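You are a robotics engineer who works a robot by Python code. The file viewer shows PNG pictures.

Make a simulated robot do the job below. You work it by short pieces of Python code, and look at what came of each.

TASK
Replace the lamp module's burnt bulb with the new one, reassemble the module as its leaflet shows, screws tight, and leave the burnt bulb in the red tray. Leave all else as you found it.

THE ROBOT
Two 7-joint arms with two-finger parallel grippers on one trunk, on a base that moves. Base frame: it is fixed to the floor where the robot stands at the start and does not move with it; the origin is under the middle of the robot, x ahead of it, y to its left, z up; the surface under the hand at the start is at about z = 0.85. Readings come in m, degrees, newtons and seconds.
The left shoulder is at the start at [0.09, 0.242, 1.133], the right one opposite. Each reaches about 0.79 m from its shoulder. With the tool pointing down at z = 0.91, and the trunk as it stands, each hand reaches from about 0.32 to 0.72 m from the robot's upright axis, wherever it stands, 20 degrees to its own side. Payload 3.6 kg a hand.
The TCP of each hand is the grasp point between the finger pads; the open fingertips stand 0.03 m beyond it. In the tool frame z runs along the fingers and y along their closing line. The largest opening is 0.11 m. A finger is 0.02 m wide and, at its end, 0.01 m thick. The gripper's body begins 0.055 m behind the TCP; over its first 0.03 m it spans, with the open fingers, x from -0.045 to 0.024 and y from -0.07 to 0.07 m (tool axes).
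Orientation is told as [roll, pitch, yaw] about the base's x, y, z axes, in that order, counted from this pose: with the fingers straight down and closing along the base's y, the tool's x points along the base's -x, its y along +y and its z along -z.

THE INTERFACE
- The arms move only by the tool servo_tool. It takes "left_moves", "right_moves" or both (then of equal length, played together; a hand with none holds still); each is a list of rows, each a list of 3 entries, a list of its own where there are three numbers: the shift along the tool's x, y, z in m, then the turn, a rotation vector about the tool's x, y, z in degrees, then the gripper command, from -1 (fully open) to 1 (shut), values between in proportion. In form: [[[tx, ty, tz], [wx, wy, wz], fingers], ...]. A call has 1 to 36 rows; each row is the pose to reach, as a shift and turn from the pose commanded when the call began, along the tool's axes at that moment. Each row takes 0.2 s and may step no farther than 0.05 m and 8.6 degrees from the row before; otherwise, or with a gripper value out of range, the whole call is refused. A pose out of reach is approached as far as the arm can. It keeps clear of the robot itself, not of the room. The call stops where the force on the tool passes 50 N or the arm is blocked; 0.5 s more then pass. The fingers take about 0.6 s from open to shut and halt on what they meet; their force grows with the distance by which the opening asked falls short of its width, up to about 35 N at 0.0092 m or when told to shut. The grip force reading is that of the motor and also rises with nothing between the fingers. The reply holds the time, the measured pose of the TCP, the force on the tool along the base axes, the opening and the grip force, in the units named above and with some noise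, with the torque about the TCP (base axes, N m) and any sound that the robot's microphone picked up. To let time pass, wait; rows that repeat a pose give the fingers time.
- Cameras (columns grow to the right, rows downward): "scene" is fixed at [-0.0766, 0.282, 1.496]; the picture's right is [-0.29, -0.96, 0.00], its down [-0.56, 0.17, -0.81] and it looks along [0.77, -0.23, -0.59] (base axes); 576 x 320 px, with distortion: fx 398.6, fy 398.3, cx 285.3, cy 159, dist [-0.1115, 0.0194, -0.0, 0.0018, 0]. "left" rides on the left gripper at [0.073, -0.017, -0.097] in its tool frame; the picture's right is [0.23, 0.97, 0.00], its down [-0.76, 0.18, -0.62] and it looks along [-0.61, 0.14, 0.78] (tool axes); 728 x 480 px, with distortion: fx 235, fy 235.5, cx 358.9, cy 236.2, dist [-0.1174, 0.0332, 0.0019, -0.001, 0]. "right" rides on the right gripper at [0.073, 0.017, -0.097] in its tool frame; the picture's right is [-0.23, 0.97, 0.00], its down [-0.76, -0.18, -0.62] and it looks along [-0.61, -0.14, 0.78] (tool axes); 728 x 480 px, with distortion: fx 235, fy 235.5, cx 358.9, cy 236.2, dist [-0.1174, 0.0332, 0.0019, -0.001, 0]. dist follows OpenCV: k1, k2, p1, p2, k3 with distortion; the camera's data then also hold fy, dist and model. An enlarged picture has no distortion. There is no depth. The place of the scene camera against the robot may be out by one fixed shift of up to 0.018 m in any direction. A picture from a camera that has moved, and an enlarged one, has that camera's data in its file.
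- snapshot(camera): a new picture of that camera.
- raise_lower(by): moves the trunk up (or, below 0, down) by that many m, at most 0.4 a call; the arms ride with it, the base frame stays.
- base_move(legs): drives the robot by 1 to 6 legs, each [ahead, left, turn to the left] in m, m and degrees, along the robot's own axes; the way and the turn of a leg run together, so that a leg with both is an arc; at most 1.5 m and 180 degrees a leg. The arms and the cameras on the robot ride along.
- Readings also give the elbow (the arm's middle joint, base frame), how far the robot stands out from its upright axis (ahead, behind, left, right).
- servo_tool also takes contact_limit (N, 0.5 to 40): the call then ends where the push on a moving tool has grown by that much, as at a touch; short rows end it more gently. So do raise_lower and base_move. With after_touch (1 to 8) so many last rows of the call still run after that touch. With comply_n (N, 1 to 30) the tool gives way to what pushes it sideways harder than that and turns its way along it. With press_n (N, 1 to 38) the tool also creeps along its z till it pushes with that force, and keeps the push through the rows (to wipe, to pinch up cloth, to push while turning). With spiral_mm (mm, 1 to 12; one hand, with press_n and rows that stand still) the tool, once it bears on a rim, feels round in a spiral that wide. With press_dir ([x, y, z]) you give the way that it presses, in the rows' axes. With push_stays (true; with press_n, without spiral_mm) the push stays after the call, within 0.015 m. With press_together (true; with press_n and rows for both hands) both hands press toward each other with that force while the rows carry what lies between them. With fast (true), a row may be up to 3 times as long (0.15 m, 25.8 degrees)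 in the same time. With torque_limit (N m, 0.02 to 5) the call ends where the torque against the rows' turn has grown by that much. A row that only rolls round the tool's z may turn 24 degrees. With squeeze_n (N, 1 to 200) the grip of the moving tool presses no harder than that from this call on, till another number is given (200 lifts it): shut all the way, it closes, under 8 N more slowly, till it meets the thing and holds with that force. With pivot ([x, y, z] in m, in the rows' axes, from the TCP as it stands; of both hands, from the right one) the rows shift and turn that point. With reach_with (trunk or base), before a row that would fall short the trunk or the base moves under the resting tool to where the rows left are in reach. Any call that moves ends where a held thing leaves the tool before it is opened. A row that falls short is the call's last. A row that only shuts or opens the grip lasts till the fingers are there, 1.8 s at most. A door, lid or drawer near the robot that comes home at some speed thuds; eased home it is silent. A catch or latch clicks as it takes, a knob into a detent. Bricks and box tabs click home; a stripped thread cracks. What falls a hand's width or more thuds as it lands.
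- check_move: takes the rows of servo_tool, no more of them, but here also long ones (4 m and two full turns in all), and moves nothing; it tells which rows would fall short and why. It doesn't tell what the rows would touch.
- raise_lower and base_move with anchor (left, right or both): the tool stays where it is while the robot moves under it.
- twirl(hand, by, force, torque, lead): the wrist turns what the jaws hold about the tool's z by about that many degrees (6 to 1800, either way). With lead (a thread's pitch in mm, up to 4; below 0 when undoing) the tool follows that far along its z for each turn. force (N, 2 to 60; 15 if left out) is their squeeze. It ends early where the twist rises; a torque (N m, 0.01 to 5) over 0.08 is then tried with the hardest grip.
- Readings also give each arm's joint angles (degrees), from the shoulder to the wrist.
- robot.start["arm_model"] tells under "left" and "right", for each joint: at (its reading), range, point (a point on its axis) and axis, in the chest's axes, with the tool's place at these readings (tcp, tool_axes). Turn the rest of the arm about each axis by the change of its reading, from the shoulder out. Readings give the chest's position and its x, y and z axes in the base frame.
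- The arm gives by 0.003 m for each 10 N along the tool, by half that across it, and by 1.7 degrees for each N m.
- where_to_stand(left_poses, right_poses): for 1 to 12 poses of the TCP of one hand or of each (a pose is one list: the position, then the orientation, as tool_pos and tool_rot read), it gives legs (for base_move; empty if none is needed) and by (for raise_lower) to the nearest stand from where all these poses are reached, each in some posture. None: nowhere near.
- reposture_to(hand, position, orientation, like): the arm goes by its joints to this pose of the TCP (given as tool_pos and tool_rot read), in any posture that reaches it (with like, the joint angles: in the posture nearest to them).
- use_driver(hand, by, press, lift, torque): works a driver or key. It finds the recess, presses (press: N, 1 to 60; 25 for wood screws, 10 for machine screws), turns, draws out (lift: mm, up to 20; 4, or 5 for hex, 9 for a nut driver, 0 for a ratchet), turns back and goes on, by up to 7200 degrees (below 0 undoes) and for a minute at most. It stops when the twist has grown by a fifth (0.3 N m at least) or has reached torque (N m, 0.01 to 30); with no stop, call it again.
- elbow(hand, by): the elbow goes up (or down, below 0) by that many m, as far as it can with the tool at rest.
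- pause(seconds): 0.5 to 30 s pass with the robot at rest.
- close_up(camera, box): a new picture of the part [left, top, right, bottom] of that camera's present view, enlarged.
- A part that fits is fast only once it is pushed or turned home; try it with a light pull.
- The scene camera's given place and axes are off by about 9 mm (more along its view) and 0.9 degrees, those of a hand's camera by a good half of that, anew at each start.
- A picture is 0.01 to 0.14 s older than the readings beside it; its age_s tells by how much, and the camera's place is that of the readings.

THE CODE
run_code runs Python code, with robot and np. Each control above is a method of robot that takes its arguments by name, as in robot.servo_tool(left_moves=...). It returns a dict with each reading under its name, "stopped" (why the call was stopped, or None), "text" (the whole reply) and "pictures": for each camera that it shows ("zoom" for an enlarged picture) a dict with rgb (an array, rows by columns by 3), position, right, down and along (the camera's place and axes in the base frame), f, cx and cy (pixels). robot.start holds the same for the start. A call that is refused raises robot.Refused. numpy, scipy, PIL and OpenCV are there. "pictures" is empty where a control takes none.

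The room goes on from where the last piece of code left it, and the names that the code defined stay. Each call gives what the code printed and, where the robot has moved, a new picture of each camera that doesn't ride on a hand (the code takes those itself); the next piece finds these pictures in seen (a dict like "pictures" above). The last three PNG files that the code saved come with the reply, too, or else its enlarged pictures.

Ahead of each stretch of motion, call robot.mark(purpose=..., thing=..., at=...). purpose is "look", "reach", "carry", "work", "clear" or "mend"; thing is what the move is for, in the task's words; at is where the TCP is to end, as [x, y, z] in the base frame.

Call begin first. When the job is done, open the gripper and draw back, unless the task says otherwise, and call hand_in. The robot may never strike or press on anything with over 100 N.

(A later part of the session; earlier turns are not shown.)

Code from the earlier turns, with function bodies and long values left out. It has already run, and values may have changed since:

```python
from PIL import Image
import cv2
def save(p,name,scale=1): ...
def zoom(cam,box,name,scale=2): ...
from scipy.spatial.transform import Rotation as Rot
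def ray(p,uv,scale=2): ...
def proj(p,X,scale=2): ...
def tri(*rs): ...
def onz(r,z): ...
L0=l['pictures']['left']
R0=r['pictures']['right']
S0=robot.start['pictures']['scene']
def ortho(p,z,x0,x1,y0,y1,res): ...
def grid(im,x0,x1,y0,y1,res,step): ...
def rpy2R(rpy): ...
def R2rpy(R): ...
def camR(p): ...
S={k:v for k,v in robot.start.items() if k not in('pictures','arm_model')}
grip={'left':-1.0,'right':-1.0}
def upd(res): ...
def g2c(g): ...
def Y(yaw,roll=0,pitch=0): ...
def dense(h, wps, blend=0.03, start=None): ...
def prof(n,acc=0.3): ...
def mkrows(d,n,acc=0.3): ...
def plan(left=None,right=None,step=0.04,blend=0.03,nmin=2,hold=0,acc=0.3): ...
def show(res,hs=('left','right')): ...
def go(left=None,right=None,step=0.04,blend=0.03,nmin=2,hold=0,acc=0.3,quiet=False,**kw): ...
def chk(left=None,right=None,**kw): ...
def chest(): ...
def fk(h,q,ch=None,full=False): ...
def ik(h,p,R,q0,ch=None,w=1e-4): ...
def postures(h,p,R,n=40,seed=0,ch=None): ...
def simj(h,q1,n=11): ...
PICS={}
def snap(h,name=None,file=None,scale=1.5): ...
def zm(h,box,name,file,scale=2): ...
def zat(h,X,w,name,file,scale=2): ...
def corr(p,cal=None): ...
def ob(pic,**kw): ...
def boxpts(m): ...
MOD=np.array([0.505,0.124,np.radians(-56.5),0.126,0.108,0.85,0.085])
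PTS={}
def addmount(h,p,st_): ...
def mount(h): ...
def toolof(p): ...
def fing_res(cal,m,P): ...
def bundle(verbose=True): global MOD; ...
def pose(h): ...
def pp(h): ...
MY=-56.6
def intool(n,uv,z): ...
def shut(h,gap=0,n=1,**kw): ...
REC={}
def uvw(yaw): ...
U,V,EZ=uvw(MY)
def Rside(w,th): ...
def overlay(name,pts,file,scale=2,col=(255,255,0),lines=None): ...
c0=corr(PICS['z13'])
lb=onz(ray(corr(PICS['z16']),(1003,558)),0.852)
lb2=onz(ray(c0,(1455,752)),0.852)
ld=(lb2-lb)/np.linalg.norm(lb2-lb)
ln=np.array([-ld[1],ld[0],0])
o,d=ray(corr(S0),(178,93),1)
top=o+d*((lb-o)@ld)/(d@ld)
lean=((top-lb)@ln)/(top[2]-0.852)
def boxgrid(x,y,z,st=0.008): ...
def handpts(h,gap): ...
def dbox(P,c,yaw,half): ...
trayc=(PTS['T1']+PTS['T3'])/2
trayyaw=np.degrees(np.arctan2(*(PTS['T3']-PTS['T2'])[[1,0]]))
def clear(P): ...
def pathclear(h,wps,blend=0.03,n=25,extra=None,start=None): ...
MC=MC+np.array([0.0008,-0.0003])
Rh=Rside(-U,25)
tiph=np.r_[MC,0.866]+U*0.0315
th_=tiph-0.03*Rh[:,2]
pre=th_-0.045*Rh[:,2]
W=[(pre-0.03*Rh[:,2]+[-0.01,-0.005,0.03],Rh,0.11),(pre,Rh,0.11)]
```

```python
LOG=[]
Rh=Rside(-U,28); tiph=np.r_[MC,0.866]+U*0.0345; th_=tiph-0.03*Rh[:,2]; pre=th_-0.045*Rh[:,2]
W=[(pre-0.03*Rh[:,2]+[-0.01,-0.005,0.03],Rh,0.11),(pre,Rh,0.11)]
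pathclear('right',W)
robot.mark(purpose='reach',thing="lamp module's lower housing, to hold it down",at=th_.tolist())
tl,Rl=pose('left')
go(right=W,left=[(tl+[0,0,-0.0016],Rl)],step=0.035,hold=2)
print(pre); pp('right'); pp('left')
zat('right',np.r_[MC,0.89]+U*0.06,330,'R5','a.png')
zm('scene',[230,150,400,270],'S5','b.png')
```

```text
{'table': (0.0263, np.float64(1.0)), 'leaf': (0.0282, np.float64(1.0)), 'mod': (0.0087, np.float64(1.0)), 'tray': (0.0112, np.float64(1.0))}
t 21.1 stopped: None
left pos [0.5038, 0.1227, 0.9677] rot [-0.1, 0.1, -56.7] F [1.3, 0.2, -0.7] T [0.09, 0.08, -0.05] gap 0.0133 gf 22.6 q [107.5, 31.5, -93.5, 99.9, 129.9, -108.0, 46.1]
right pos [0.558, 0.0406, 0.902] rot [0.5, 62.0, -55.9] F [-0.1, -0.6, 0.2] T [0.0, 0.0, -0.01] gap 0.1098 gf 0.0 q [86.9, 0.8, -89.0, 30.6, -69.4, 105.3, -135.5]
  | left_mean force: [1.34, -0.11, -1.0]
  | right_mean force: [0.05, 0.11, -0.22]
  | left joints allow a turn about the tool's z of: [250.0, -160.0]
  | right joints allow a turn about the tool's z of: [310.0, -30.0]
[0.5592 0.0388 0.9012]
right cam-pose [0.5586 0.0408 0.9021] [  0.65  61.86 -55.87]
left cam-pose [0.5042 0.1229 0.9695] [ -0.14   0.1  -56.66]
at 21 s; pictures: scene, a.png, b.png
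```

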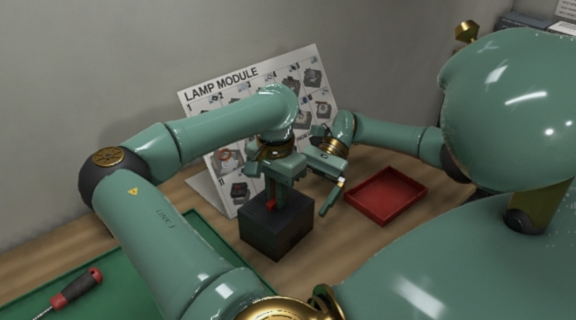

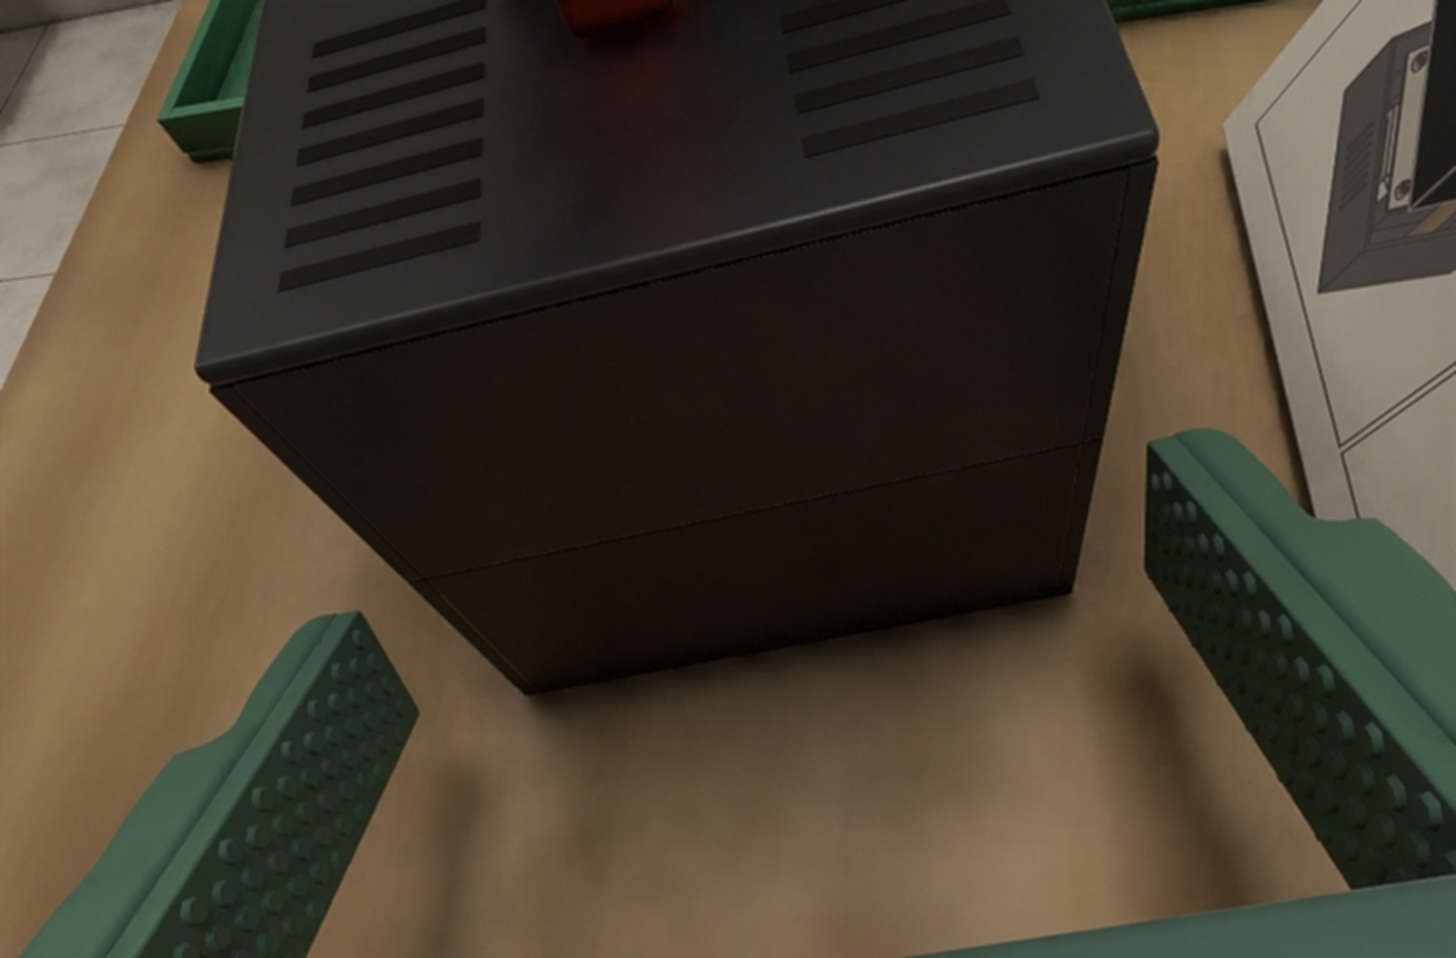

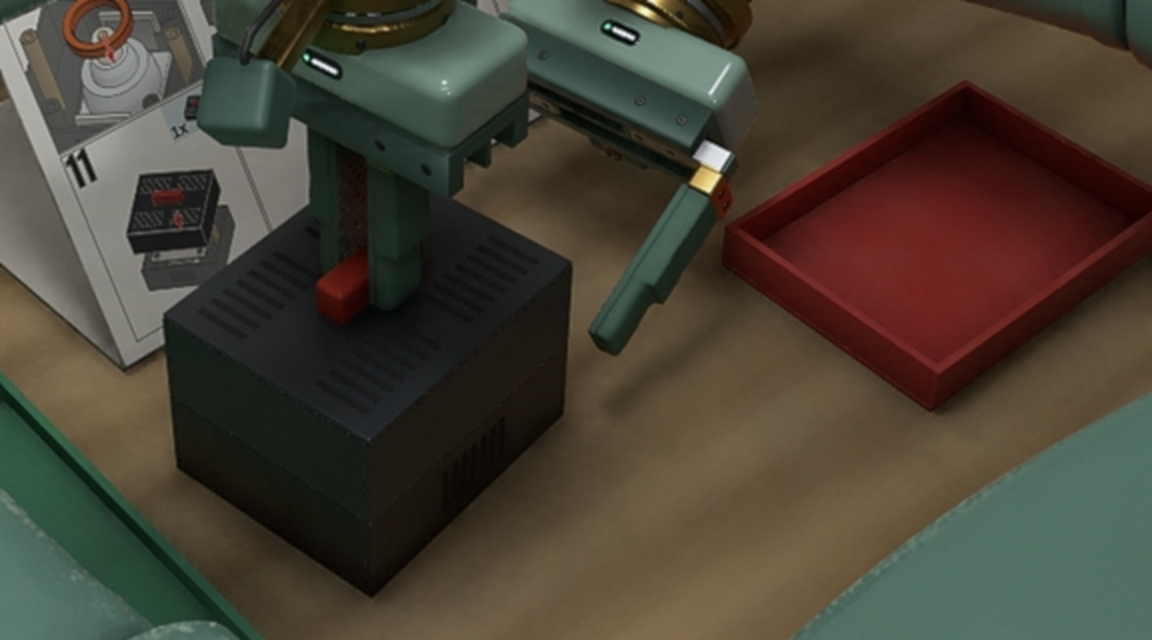

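```python
c=corr(PICS['R5'])
def loc(X): X=np.array(X)-np.r_[MC,0]; return np.array([X@U,X@V,X[2]])
for n,uv in dict(B0=(527,694),A0=(1073,593)).items(): print(n,loc(onz(ray(c,uv),0.852)))
for n,uv in dict(Bs=(413,583),As=(1102,439),Bt=(208,388),At=(1158,158)).items():
    o,d=ray(c,uv); X=o+d*(0.0615-(o-np.r_[MC,0])@U)/(d@U); print(n,loc(X))
t,R=pose('right'); print('tip',loc(t+0.03*R[:,2]),'y axis',R[:,1]@U,R[:,1]@EZ)
for uv in[(358,612),(419,713),(1147,441),(1145,568)]: print(intool('R5',uv,0.029))
p=zat('left',[*MC,0.95],200,'L3','a.png')
for k in('L2','L3','R1','R4'): print(k,toolof(PICS[k])[0],PICS[k]['cx'],PICS[k]['cy'],PICS[k]['f'])
def match(a,uv,b,uvb=None,r=30,s=40):
    A=cv2.cvtColor(np.asarray(PICS[a]['rgb']).astype(np.uint8),cv2.COLOR_RGB2GRAY); B=cv2.cvtColor(np.asarray(PICS[b]['rgb']).astype(np.uint8),cv2.COLOR_RGB2GRAY)
    A=cv2.resize(A,None,fx=2,fy=2,interpolation=cv2.INTER_CUBIC); B=cv2.resize(B,None,fx=2,fy=2,interpolation=cv2.INTER_CUBIC)
    u,v=map(int,uv); ub,vb=map(int,uvb if uvb is not None else uv)
    T=A[v-r:v+r+1,u-r:u+r+1]; x0=max(0,ub-r-s); y0=max(0,vb-r-s); I=B[y0:vb+r+s+1,x0:ub+r+s+1]
    m=cv2.matchTemplate(I,T,cv2.TM_CCOEFF_NORMED); _,mx,_,l_=cv2.minMaxLoc(m); return np.array([x0+l_[0]+r,y0+l_[1]+r]),mx
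def onleaf(r_):
    o,d=r_; n=ln-lean*EZ; return o+d*((lb-o)@n)/(d@n)
for uv in[(1253,573),(1400,413)]:
    X=onleaf(ray(corr(PICS['L2']),uv)); pr=proj(corr(PICS['L3']),X)[0]; print(uv,pr,match('L2',uv,'L3',pr),'mm/px',1000*np.linalg.norm(X-PICS['L3']['position'])/2/PICS['L3']['f'])
```

```text
B0 [ 0.0633 -0.0499  0.852 ]
A0 [0.0639 0.0525 0.852 ]
Bs [ 0.0615 -0.0512  0.8904]
As [0.0615 0.0532 0.8901]
Bt [ 0.0615 -0.0516  0.933 ]
At [0.0615 0.0532 0.9326]
tip [0.0723 0.0006 0.888 ] y axis -0.002712076423788319 0.0053278203235400225
[  9.1726 -56.7037  29.    ]
[-10.0425 -56.5007  29.    ]
[ 9.4814 55.8239 29.    ]
[-9.6881 55.9418 29.    ]
L2 [0.5022 0.1225 0.9684] 321.2 316.7 822.5
L3 [0.5042 0.1229 0.9695] 332.6 322.0 821.6
R1 [ 0.4198 -0.0896  1.0509] 247.1 476.2 792.4
R4 [ 0.4203 -0.0894  1.0505] 258.7 486.3 790.6
(1253, 573) [1261.1676  571.3044] (array([1301,  539]), 0.8346021175384521) mm/px 0.16493709329244227
(1400, 413) [1406.4424  410.5198] (array([1419,  417]), 0.9947584867477417) mm/px 0.15662318856669272
at 21 s; pictures: a.png
```

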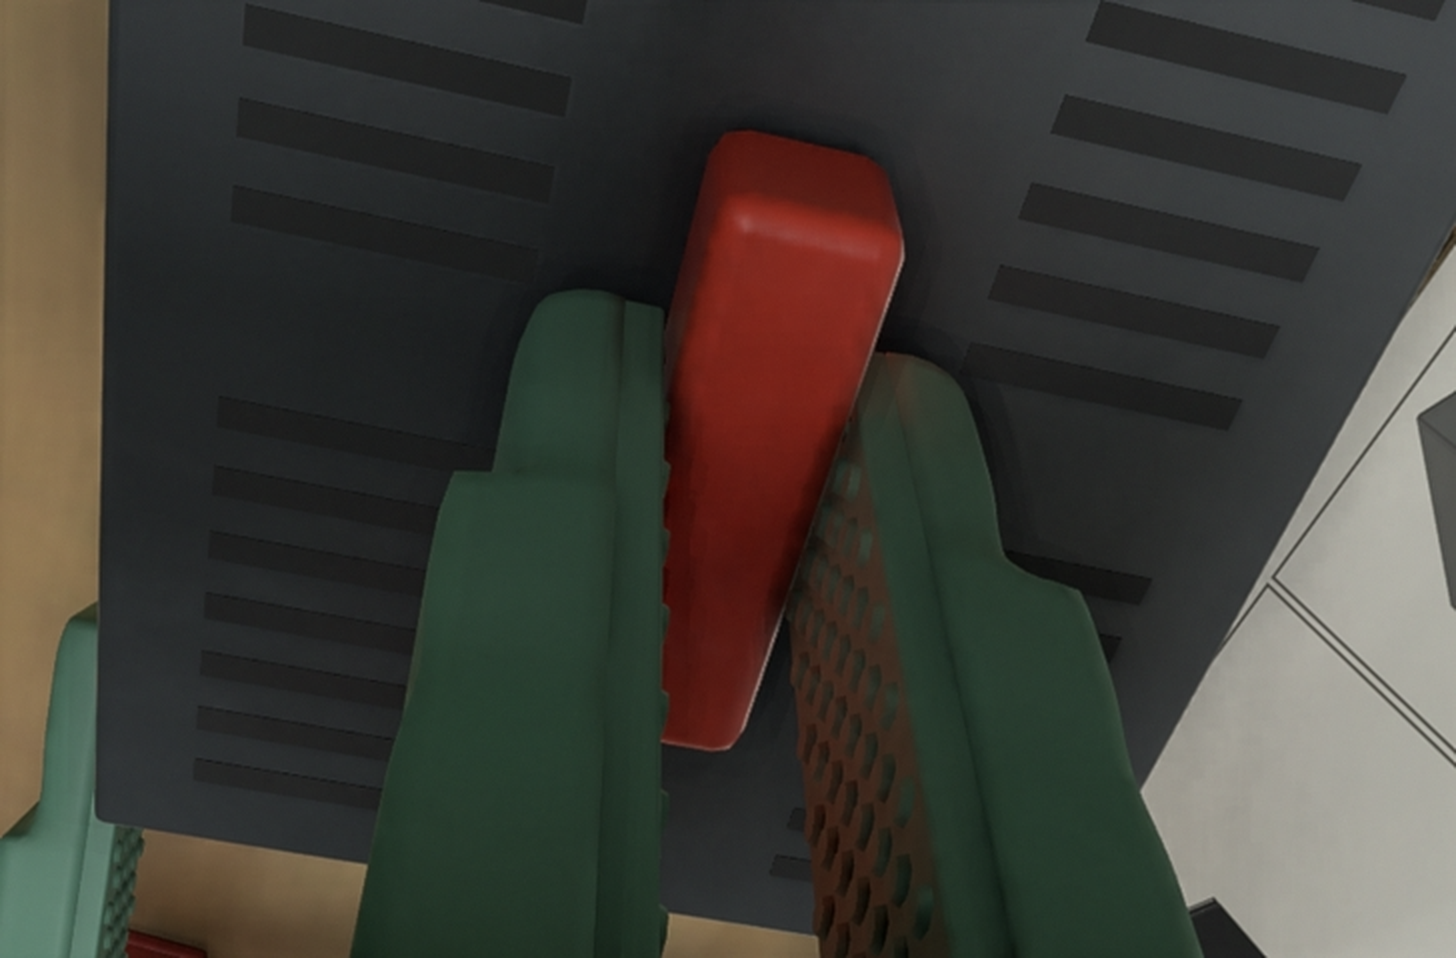

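```python
# filtered estimate of the commanded pose of each hand
EST={}
def skew(a): return np.array([[0,-a[2],a[1]],[a[2],0,-a[0]],[-a[1],a[0],0]])
def sag(h,R):
    F=np.array(S.get(h+'_mean force') or S[h+'_ft_force'],float)
    if np.linalg.norm(F)<1.5: return np.zeros(3)
    return R@(np.array([.00015,.00015,.0003])*(R.T@F))
def kf(h,t,R,sp=0.0007,sr=np.radians(0.12)):
    e=EST[h]; y=np.r_[t-sag(h,R)-e['p'],Rot.from_matrix(R@e['R'].T).as_rotvec()]
    K=e['P']@np.linalg.inv(e['P']+np.diag([sp**2]*3+[sr**2]*3)); dx=K@y
    e['p']=e['p']+dx[:3]; e['R']=Rot.from_rotvec(dx[3:]).as_matrix()@e['R']; e['P']=(np.eye(6)-K)@e['P']; return y
def meas(h):
    y1=kf(h,np.array(S[h+'_tool_pos'],float),rpy2R(S[h+'_tool_rot'])); y2=kf(h,*toolof(snap(h))); LOG.append((h,y1,y2)); return y1,y2
def reset(h,keepR=False):
    old=EST.get(h)
    EST[h]=dict(p=np.array(S[h+'_tool_pos'],float),R=rpy2R(S[h+'_tool_rot']),P=np.diag([0.01**2]*3+[0.05**2]*3))
    meas(h)
def prop(h,row):
    e=EST[h]; d=e['R']@np.array(row[0]); e['p']=e['p']+d; e['R']=e['R']@Rot.from_rotvec(np.radians(row[1])).as_matrix()
    J=np.eye(6); J[:3,3:]=-skew(d); k=min(1,np.linalg.norm(d)/0.15+np.linalg.norm(row[1])/60)
    e['P']=J@e['P']@J.T+np.diag([(0.00005+0.0004*k)**2]*3+[np.radians(0.02+0.1*k)**2]*3)
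def pose(h): return EST[h]['p'].copy(),EST[h]['R'].copy()
def pp(h):
    t,R=pose(h); print(h,'est',t,R2rpy(R).round(2),'sd',(np.sqrt(np.diag(EST[h]['P']))[:3]*1000).round(2)); return t,R
def upd(res):
    for h in('left','right'): S.pop(h+'_mean force',None)
    for k,v in res.items():
        if k!='pictures': S[k]=v
    return res
def run(mv,quiet=False,**kw):
    res=upd(robot.servo_tool(**mv,**kw)); odd=any(k in kw for k in('press_n','comply_n','pivot','spiral_mm'))
    if not quiet: show(res,[k[:-6] for k in mv])
    for k,v in mv.items():
        h=k[:-6]; grip[h]=v[-1][2]
        if res['stopped'] or odd: reset(h)
        else:
            prop(h,v[-1])
            if np.linalg.norm(v[-1][0])>1e-6 or np.linalg.norm(v[-1][1])>1e-6:
                y=meas(h)
                if not quiet: print('  innov mm',(y[0][:3]*1000).round(1),(y[1][:3]*1000).round(1),'deg',np.degrees(y[0][3:]).round(2))
        if not quiet: pp(h)
    return res
def go(left=None,right=None,step=0.04,blend=0.03,nmin=2,hold=1,acc=0.3,quiet=False,**kw):
    return run(plan(left,right,step,blend,nmin,hold,acc),quiet,**kw)
def shut(h,gap=0,n=1,**kw): return run({h+'_moves':[[[0,0,0],[0,0,0],g2c(gap)]]*n},**kw)
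def show(res,hs=('left','right')):
    print('t',res.get('time'),'stopped:',res.get('stopped'))
    for h in hs:
        print(h,'pos',res.get(h+'_tool_pos'),'rot',res.get(h+'_tool_rot'),'F',res.get(h+'_mean force') or res.get(h+'_ft_force'),'T',res.get(h+'_torque'),'gap',res.get(h+'_finger_gap'),'gf',res.get(h+'_grip_force'),'q',np.round(res.get(h+'_joint angles')).astype(int).tolist())
    known=('time','trunk travel','robot x','stands out','chest','left_','right_')
    for ln_ in res['text'].split('\n'):
        if not ln_.startswith(known) and 'joints allow' not in ln_: print('  |',ln_)
reset('left'); reset('right')
# keep the picture's own frame for this relative step
tc_,Rc_=toolof(PICS['R5']); te,Re=pose('right')
tgt=np.r_[MC,0.866]+U*0.0375+V*0.001-0.03*Rh[:,2]+(te-tc_)
go(right=[(tgt,Rh,0.11)],step=0.02,contact_limit=5)
zm('scene',[230,150,400,270],'S6','b.png')
```

```text
t 23.3 stopped: None
right pos [0.5405, 0.0671, 0.881] rot [-0.3, 62.3, -57.0] F [0.9, -0.2, 0.8] T [0.03, 0.02, 0.0] gap 0.1098 gf 0.1 q [84, 0, -88, 34, -69, 98, -131]
  innov mm [ 1.  -2.8  1. ] [-0.3 -2.2 -0.2] deg [ 0.17  0.28 -0.13]
right est [0.5398 0.0684 0.8804] [ -0.23  62.12 -56.91] sd [0.36 0.36 0.36]
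at 23 s; pictures: scene, b.png
```

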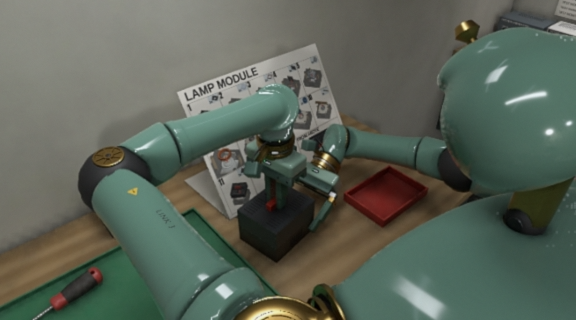

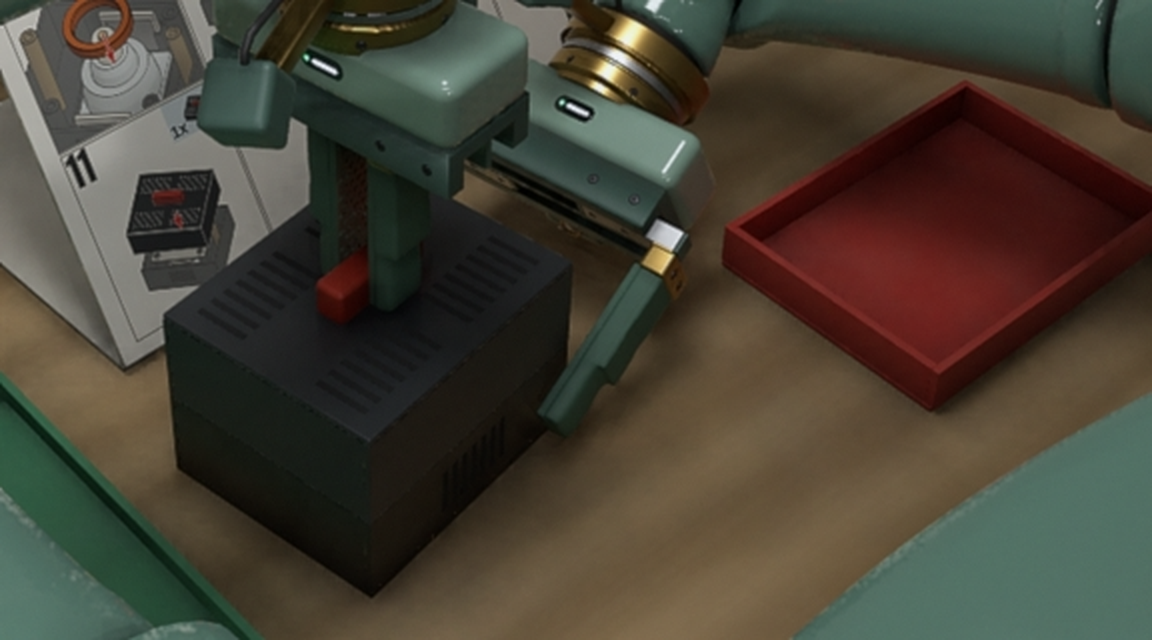

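```python
robot.mark(purpose='work',thing="lamp module's lower housing, held down",at=pose('right')[0].tolist())
shut('right',0,squeeze_n=200)
print(S['left_ft_force'])
zat('right',np.r_[MC,0.89]+U*0.06,420,'R6','a.png')
robot.mark(purpose='work',thing="lamp module's cover, pulled off",at=[0.5035,0.1227,0.985])
REC['cover_in']=pp('left'); t,R=REC['cover_in']
res=go(left=[(t+[0,0,0.014],R)],step=0.003,hold=2,contact_limit=25); show(res,['right'])
zm('scene',[230,150,400,270],'S7','b.png')
```

```text
t 24.2 stopped: None
right pos [0.5404, 0.0673, 0.8811] rot [-0.4, 62.3, -57.0] F [0.49, -0.62, 0.24] T [0.01, -0.03, 0.01] gap 0.1036 gf 34.7 q [84, 0, -88, 34, -69, 98, -131]
right est [0.5398 0.0684 0.8804] [ -0.23  62.12 -56.91] sd [0.36 0.36 0.36]
[-0.1, 0.5, -0.9]
left est [0.5038 0.1228 0.9689] [ -0.12   0.1  -56.68] sd [0.49 0.49 0.49]
t 26.2 stopped: None
left pos [0.5039, 0.1238, 0.9824] rot [-0.2, -0.1, -56.5] F [-0.04, -0.2, -1.22] T [0.0, 0.02, -0.01] gap 0.0133 gf 22.7 q [109, 32, -93, 100, 132, -109, 46]
  | heard: pop
  innov mm [ 0.1  1.  -0.5] [ 0.5  0.7 -0.3] deg [-0.21 -0.04  0.18]
left est [0.504  0.1233 0.9827] [ -0.14  -0.04 -56.63] sd [0.35 0.35 0.35]
t 26.2 stopped: None
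right pos [0.5398, 0.0684, 0.8794] rot [-0.4, 62.3, -57.0] F [-0.28, 0.39, 0.42] T [0.02, -0.06, 0.01] gap 0.1036 gf 35.6 q [84, 0, -88, 35, -69, 98, -130]
  | heard: pop
at 26 s; pictures: scene, a.png, b.png
```

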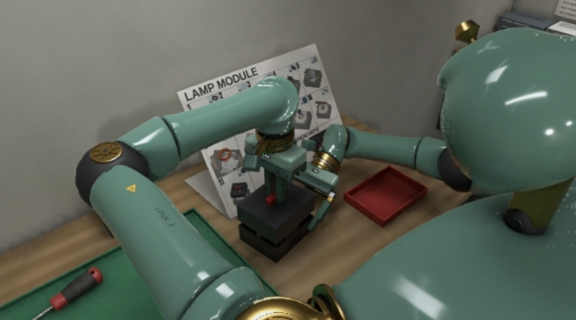

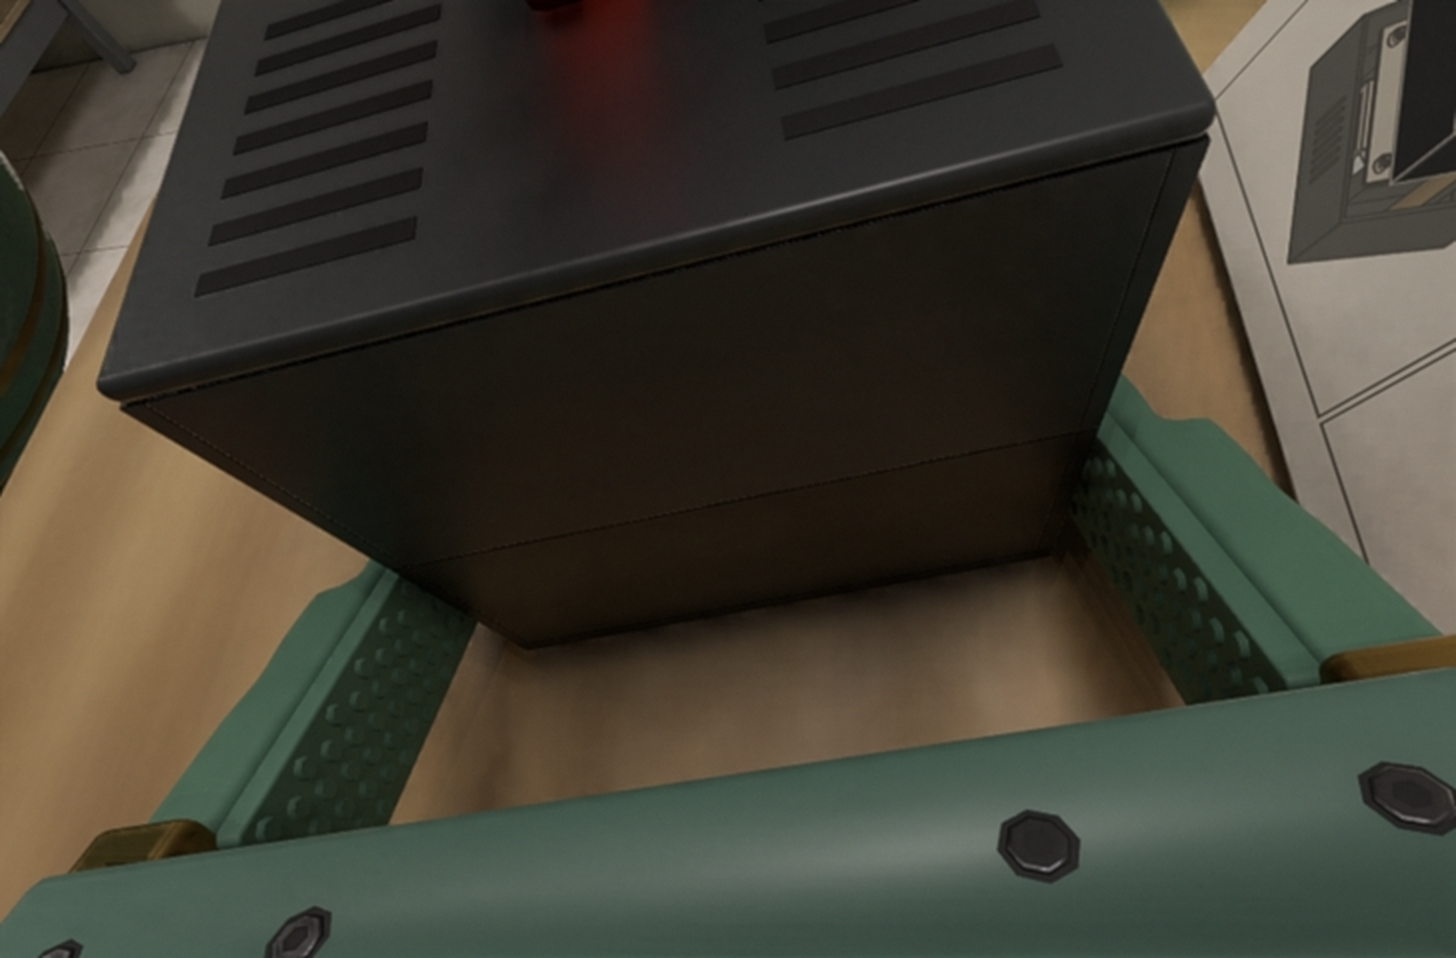

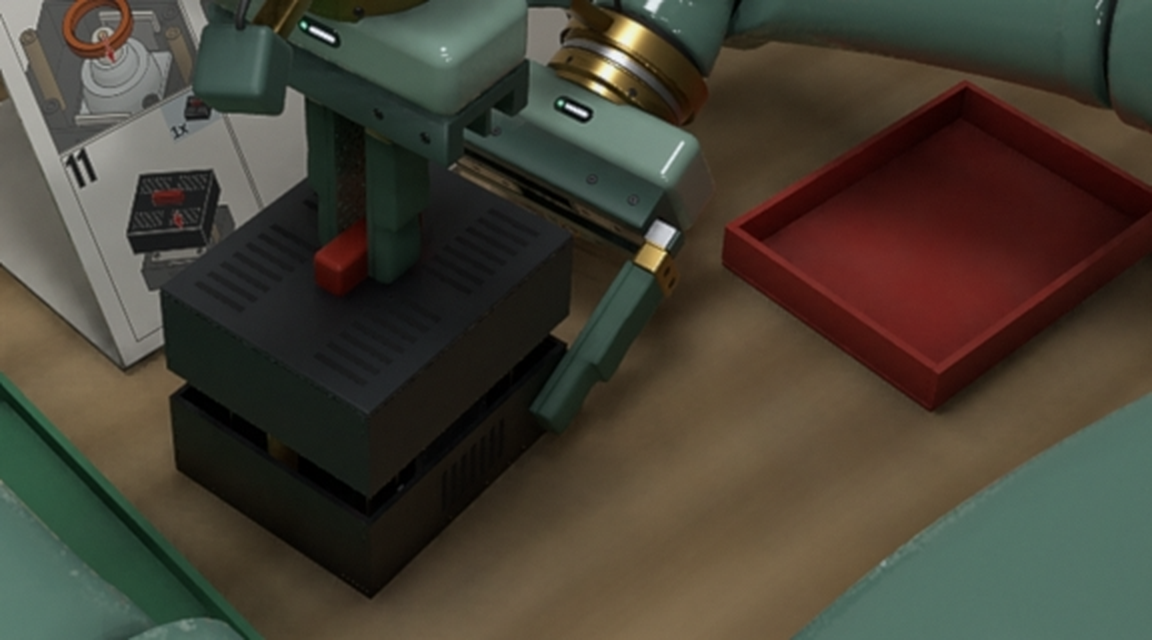

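```python
t,R=pose('left')
for yaw in(-56.6,-23):
    for xy in([0.29,0.47],[0.30,0.42]):
        print(yaw,xy,ik('left',np.r_[xy,0.93],Y(yaw),S['left_joint angles']))
W=[(t+[0,0,0.065],R),([0.29,0.47,1.02],Y(-40)),([0.29,0.47,0.941],Y(-40))]
chk(left=W)
cm=corr(L0)
for uv in[(325,5),(478,398),(905,341),(1090,85)]: print(onz(ray(cm,uv,1.5),0.864))
print('drv',onz(ray(corr(PICS['z7']),(1278,298)),0.862),onz(ray(corr(PICS['z7']),(722,462)),0.867),onz(ray(corr(PICS['S_drv']),(380,505)),0.867),onz(ray(corr(PICS['S_drv']),(820,185)),0.868))
```

```text
-56.6 [0.29, 0.47] (array([ 112.5837,  110.6421, -101.1296,  130.7168,  123.4776, -112.5606,    0.6505]), np.float64(9.031739693847354e-08))
-56.6 [0.3, 0.42] (array([ 110.8222,  104.558 , -100.9809,  136.8381,  122.7319, -110.2363,   11.5587]), np.float64(1.9441260325127266e-08))
-23 [0.29, 0.47] (array([ 112.1249,  110.6119, -100.7899,  130.7077,  123.4122, -112.3068,   34.1187]), np.float64(4.315504142182365e-07))
-23 [0.3, 0.42] (array([ 108.2   ,  104.4475,  -98.7701,  136.8306,  122.4434, -109.2299,   44.6772]), np.float64(2.3686027659578245e-07))
20 every row is in reach
[0.3088 0.1529 0.864 ]
[0.6222 0.2871 0.864 ]
[0.4346 0.7243 0.864 ]
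[0.2465 0.6373 0.864 ]
drv [0.3777 0.6552 0.862 ] [0.4296 0.5745 0.867 ] [0.4307 0.571  0.867 ] [0.4908 0.4868 0.868 ]
at 26 s; pictures: scene
```

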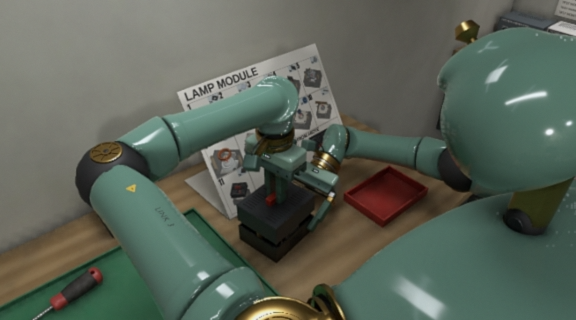

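```python
t,R=pose('left')
robot.mark(purpose='carry',thing="lamp module's cover",at=[0.285,0.49,0.931])
go(left=[(t+[0,0,0.07],R),([0.285,0.49,1.03],R),([0.285,0.49,0.940],R)],step=0.04,blend=0.025,hold=0)
go(left=[([0.285,0.49,0.924],R)],step=0.003,contact_limit=2.5,acc=0.1)
zm('scene',[225,175,335,265],'S8','b.png')
zat('right',np.r_[MC,0.91],330,'R7','a.png')
snap('left','L4','c.png')
```

```text
t 30.8 stopped: None
left pos [0.2839, 0.4895, 0.9397] rot [-0.2, -0.1, -56.5] F [0.3, -0.6, -1.0] T [-0.03, -0.02, 0.0] gap 0.0133 gf 22.0 q [121, 113, -105, 128, 128, -121, 0]
  innov mm [-1.1 -0.5 -0.3] [ 0.6 -0.4 -0.1] deg [-0.08  0.01  0.13]
left est [0.2846 0.4896 0.9398] [ -0.17  -0.11 -56.55] sd [0.4  0.38 0.41]
t 32.0 stopped: stopped in row 4 (left hand): the force on the tool changed by as much as was asked; the commanded pose now lies on the row's line, as far along as the tool got
left pos [0.2835, 0.491, 0.9341] rot [-0.2, -0.2, -56.5] F [1.2, -0.2, -1.5] T [0.07, -0.01, -0.01] gap 0.0133 gf 22.7 q [122, 113, -106, 128, 127, -120, 0]
  | stopped in row 4 (left hand): the force on the tool changed by as much as was asked; the commanded pose now lies on the row's line, as far along as the tool got
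left est [0.2842 0.4907 0.9355] [ -0.16  -0.18 -56.55] sd [0.49 0.49 0.49]
at 32 s; pictures: scene, b.png, a.png, c.png
```

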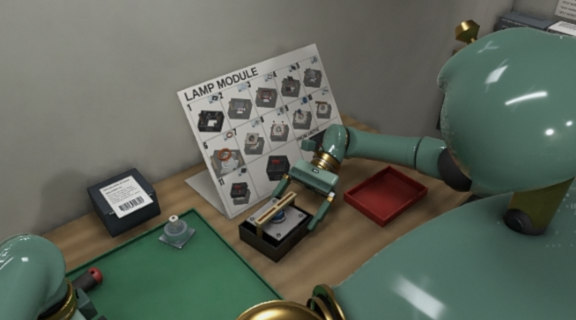

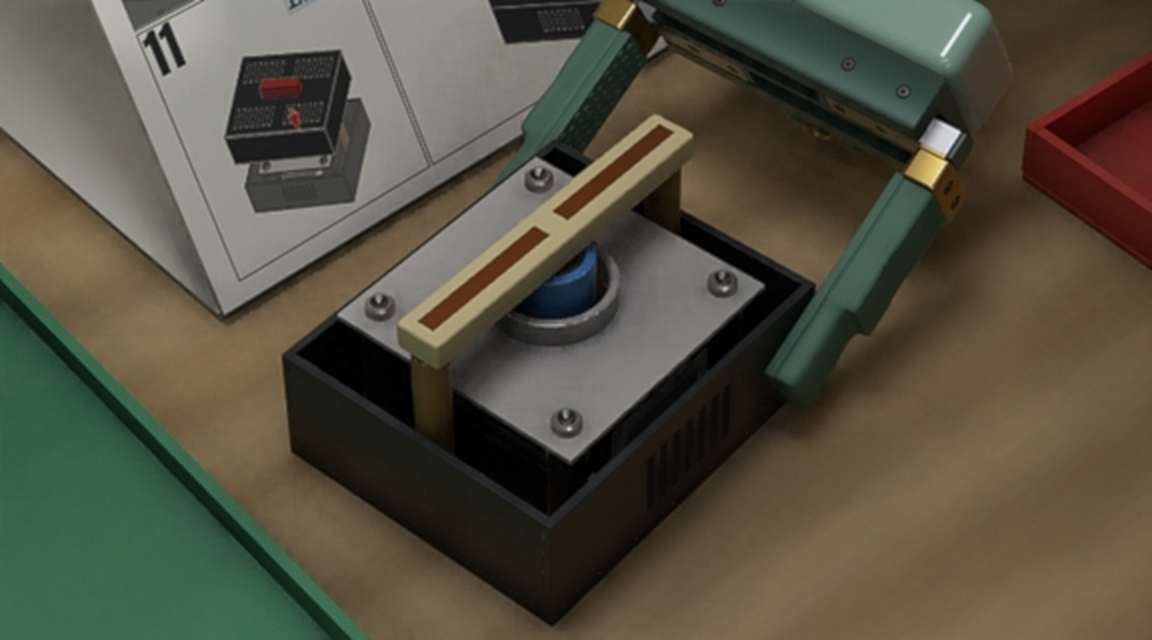

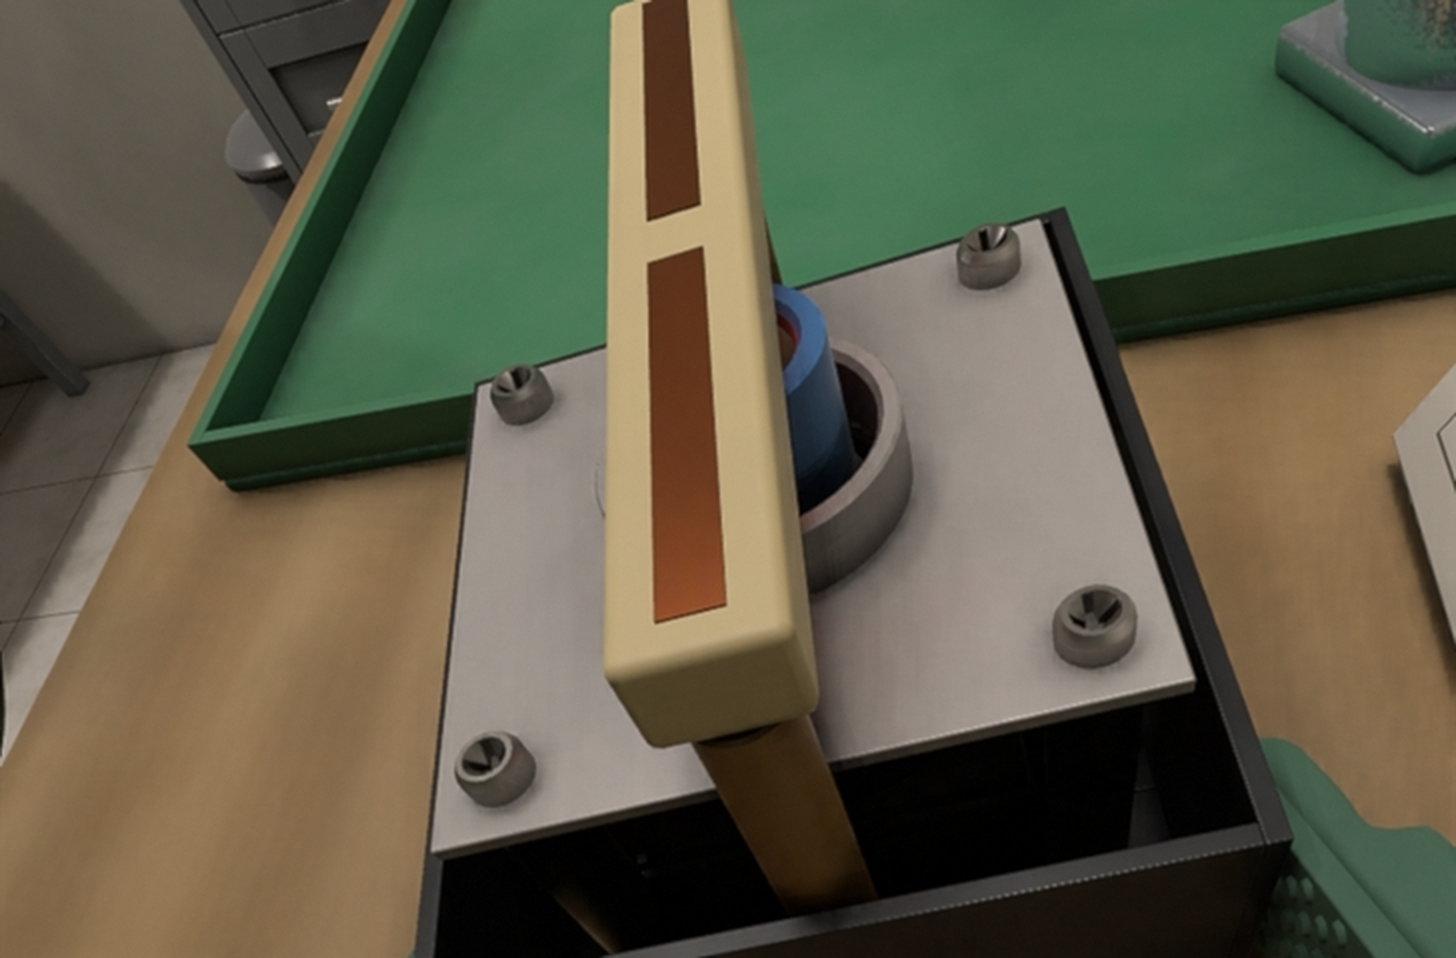

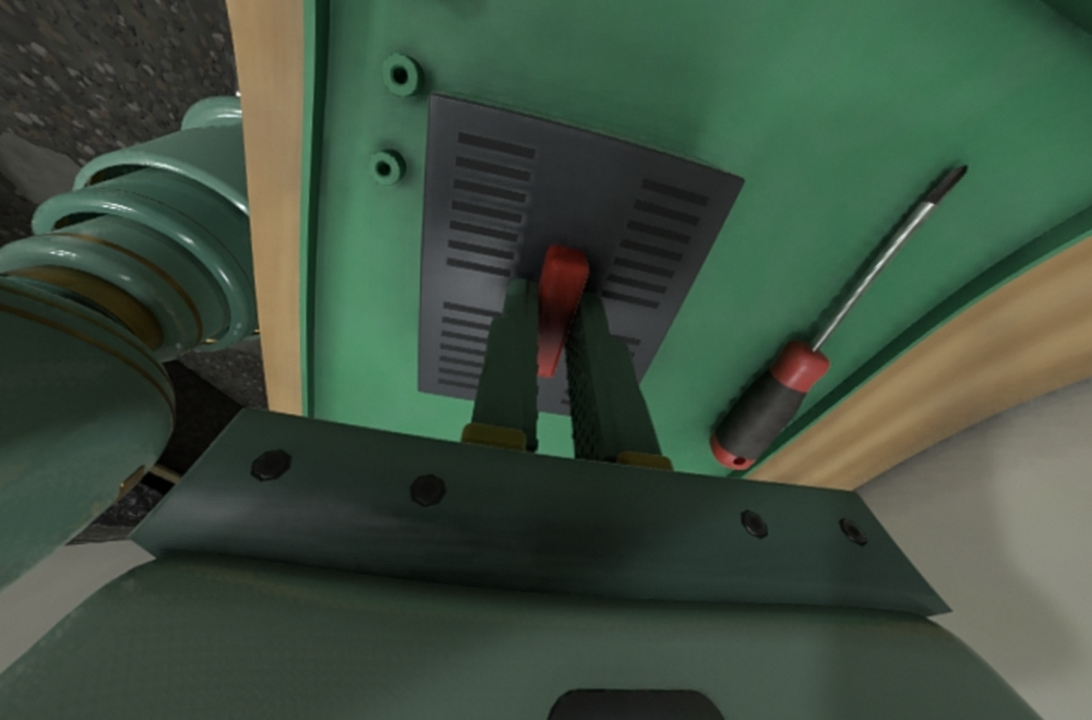

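```python
c=corr(PICS['L4'])
for uv in[(401,74),(385,167),(458,-8)]: print([onz(ray(c,uv,1.5),z).round(4).tolist() for z in(0.865,0.875)])
res=upd(robot.pause(seconds=1)); show(res,['left'])
zm('left',[190,0,390,140],'L5','a.png')
t,R=pose('left'); print('cover corner C',t+R@[0.0615,-0.0516,0])
Image.fromarray(grid(ortho(corr(L0),0.857,0.1,0.7,0.1,0.8,0.0006),0.1,0.7,0.1,0.8,0.0006,0.1)).save('b.png')
```

```text
[[0.1894, 0.5033, 0.865], [0.192, 0.5054, 0.875]]
[[0.2035, 0.4707, 0.865], [0.2052, 0.4748, 0.875]]
[[0.19, 0.5366, 0.865], [0.1926, 0.5366, 0.875]]
t 33.0 stopped: None
left pos [0.2836, 0.4911, 0.9342] rot [-0.2, -0.2, -56.5] F [-0.14, 0.14, -1.08] T [-0.01, 0.01, 0.01] gap 0.0133 gf 22.7 q [122, 113, -106, 128, 127, -120, 0]
cover corner C [0.2072 0.5136 0.9354]
at 33 s; pictures: scene, a.png, b.png
```

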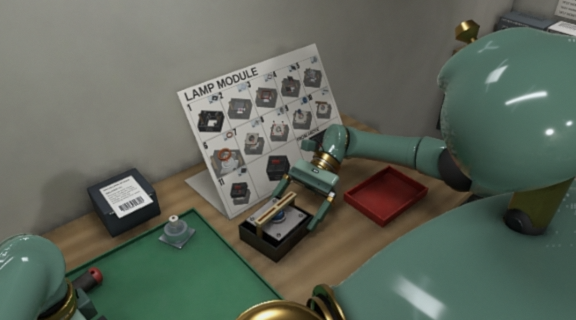

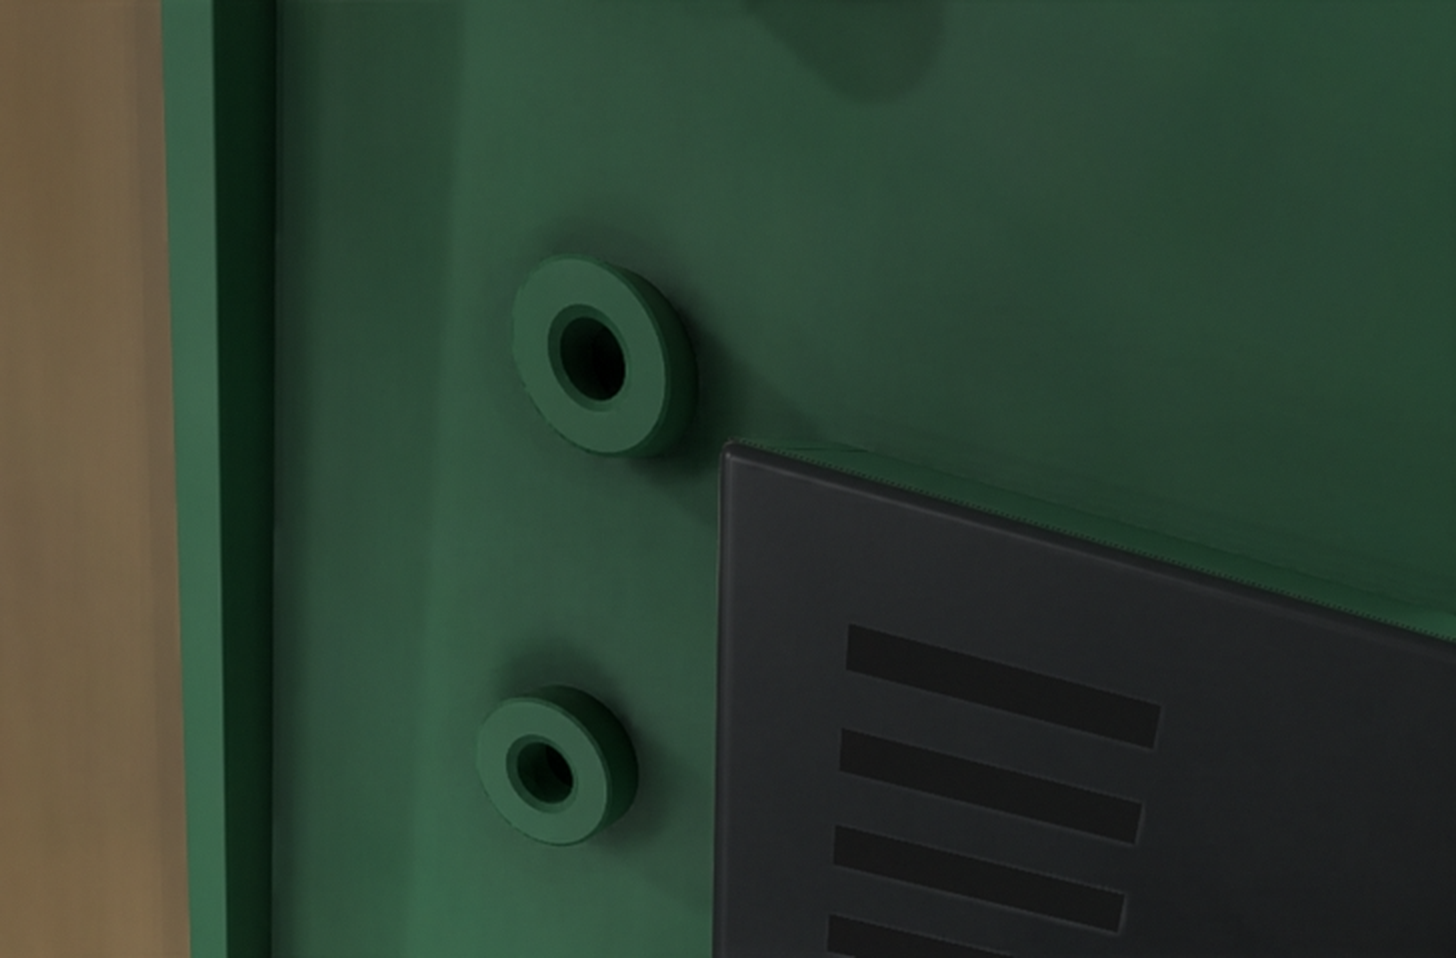

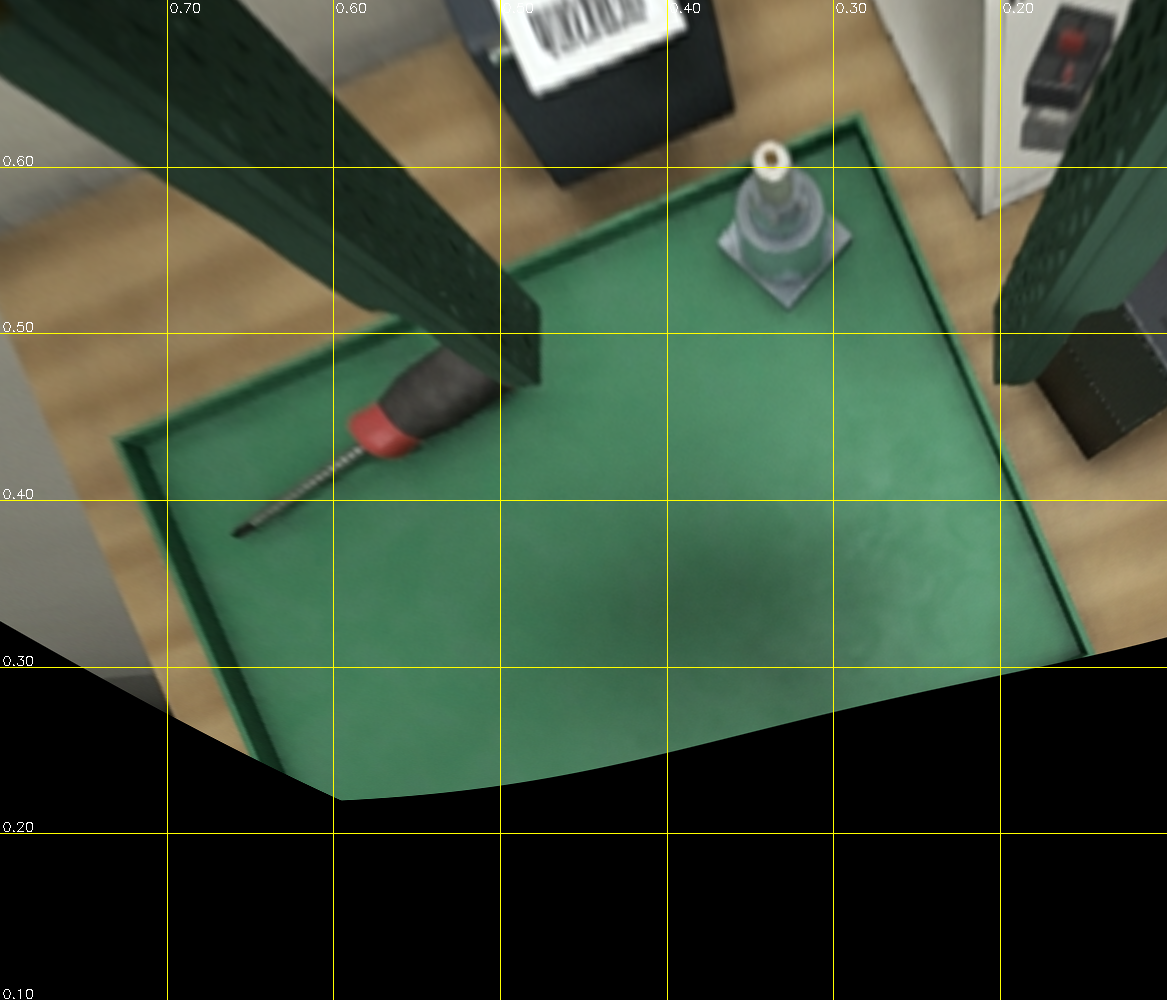

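```python
t,R=pose('left')
robot.mark(purpose='carry',thing="lamp module's cover",at=[0.316,0.505,0.930])
go(left=[([0.316,0.505,0.9365],R)],step=0.02,hold=0,quiet=True)
go(left=[([0.316,0.505,0.924],R)],step=0.003,contact_limit=4,acc=0.1)
res=upd(robot.pause(seconds=0.5)); show(res,['left'])
```

```text
t 35.2 stopped: stopped in row 4 (left hand): the force on the tool changed by as much as was asked; the commanded pose now lies on the row's line, as far along as the tool got
left pos [0.3182, 0.5049, 0.9354] rot [-0.2, -0.2, -56.5] F [-0.1, 0.3, -1.1] T [0.02, -0.02, -0.02] gap 0.0133 gf 22.1 q [121, 107, -107, 121, 125, -116, -3]
  | stopped in row 4 (left hand): the force on the tool changed by as much as was asked; the commanded pose now lies on the row's line, as far along as the tool got
left est [0.3176 0.5039 0.9351] [ -0.18  -0.2  -56.57] sd [0.49 0.49 0.49]
t 35.7 stopped: None
left pos [0.3182, 0.505, 0.9354] rot [-0.2, -0.2, -56.5] F [0.24, -0.14, -1.26] T [-0.04, -0.01, 0.0] gap 0.0133 gf 22.4 q [121, 107, -107, 121, 125, -116, -3]
at 36 s; pictures: scene
```

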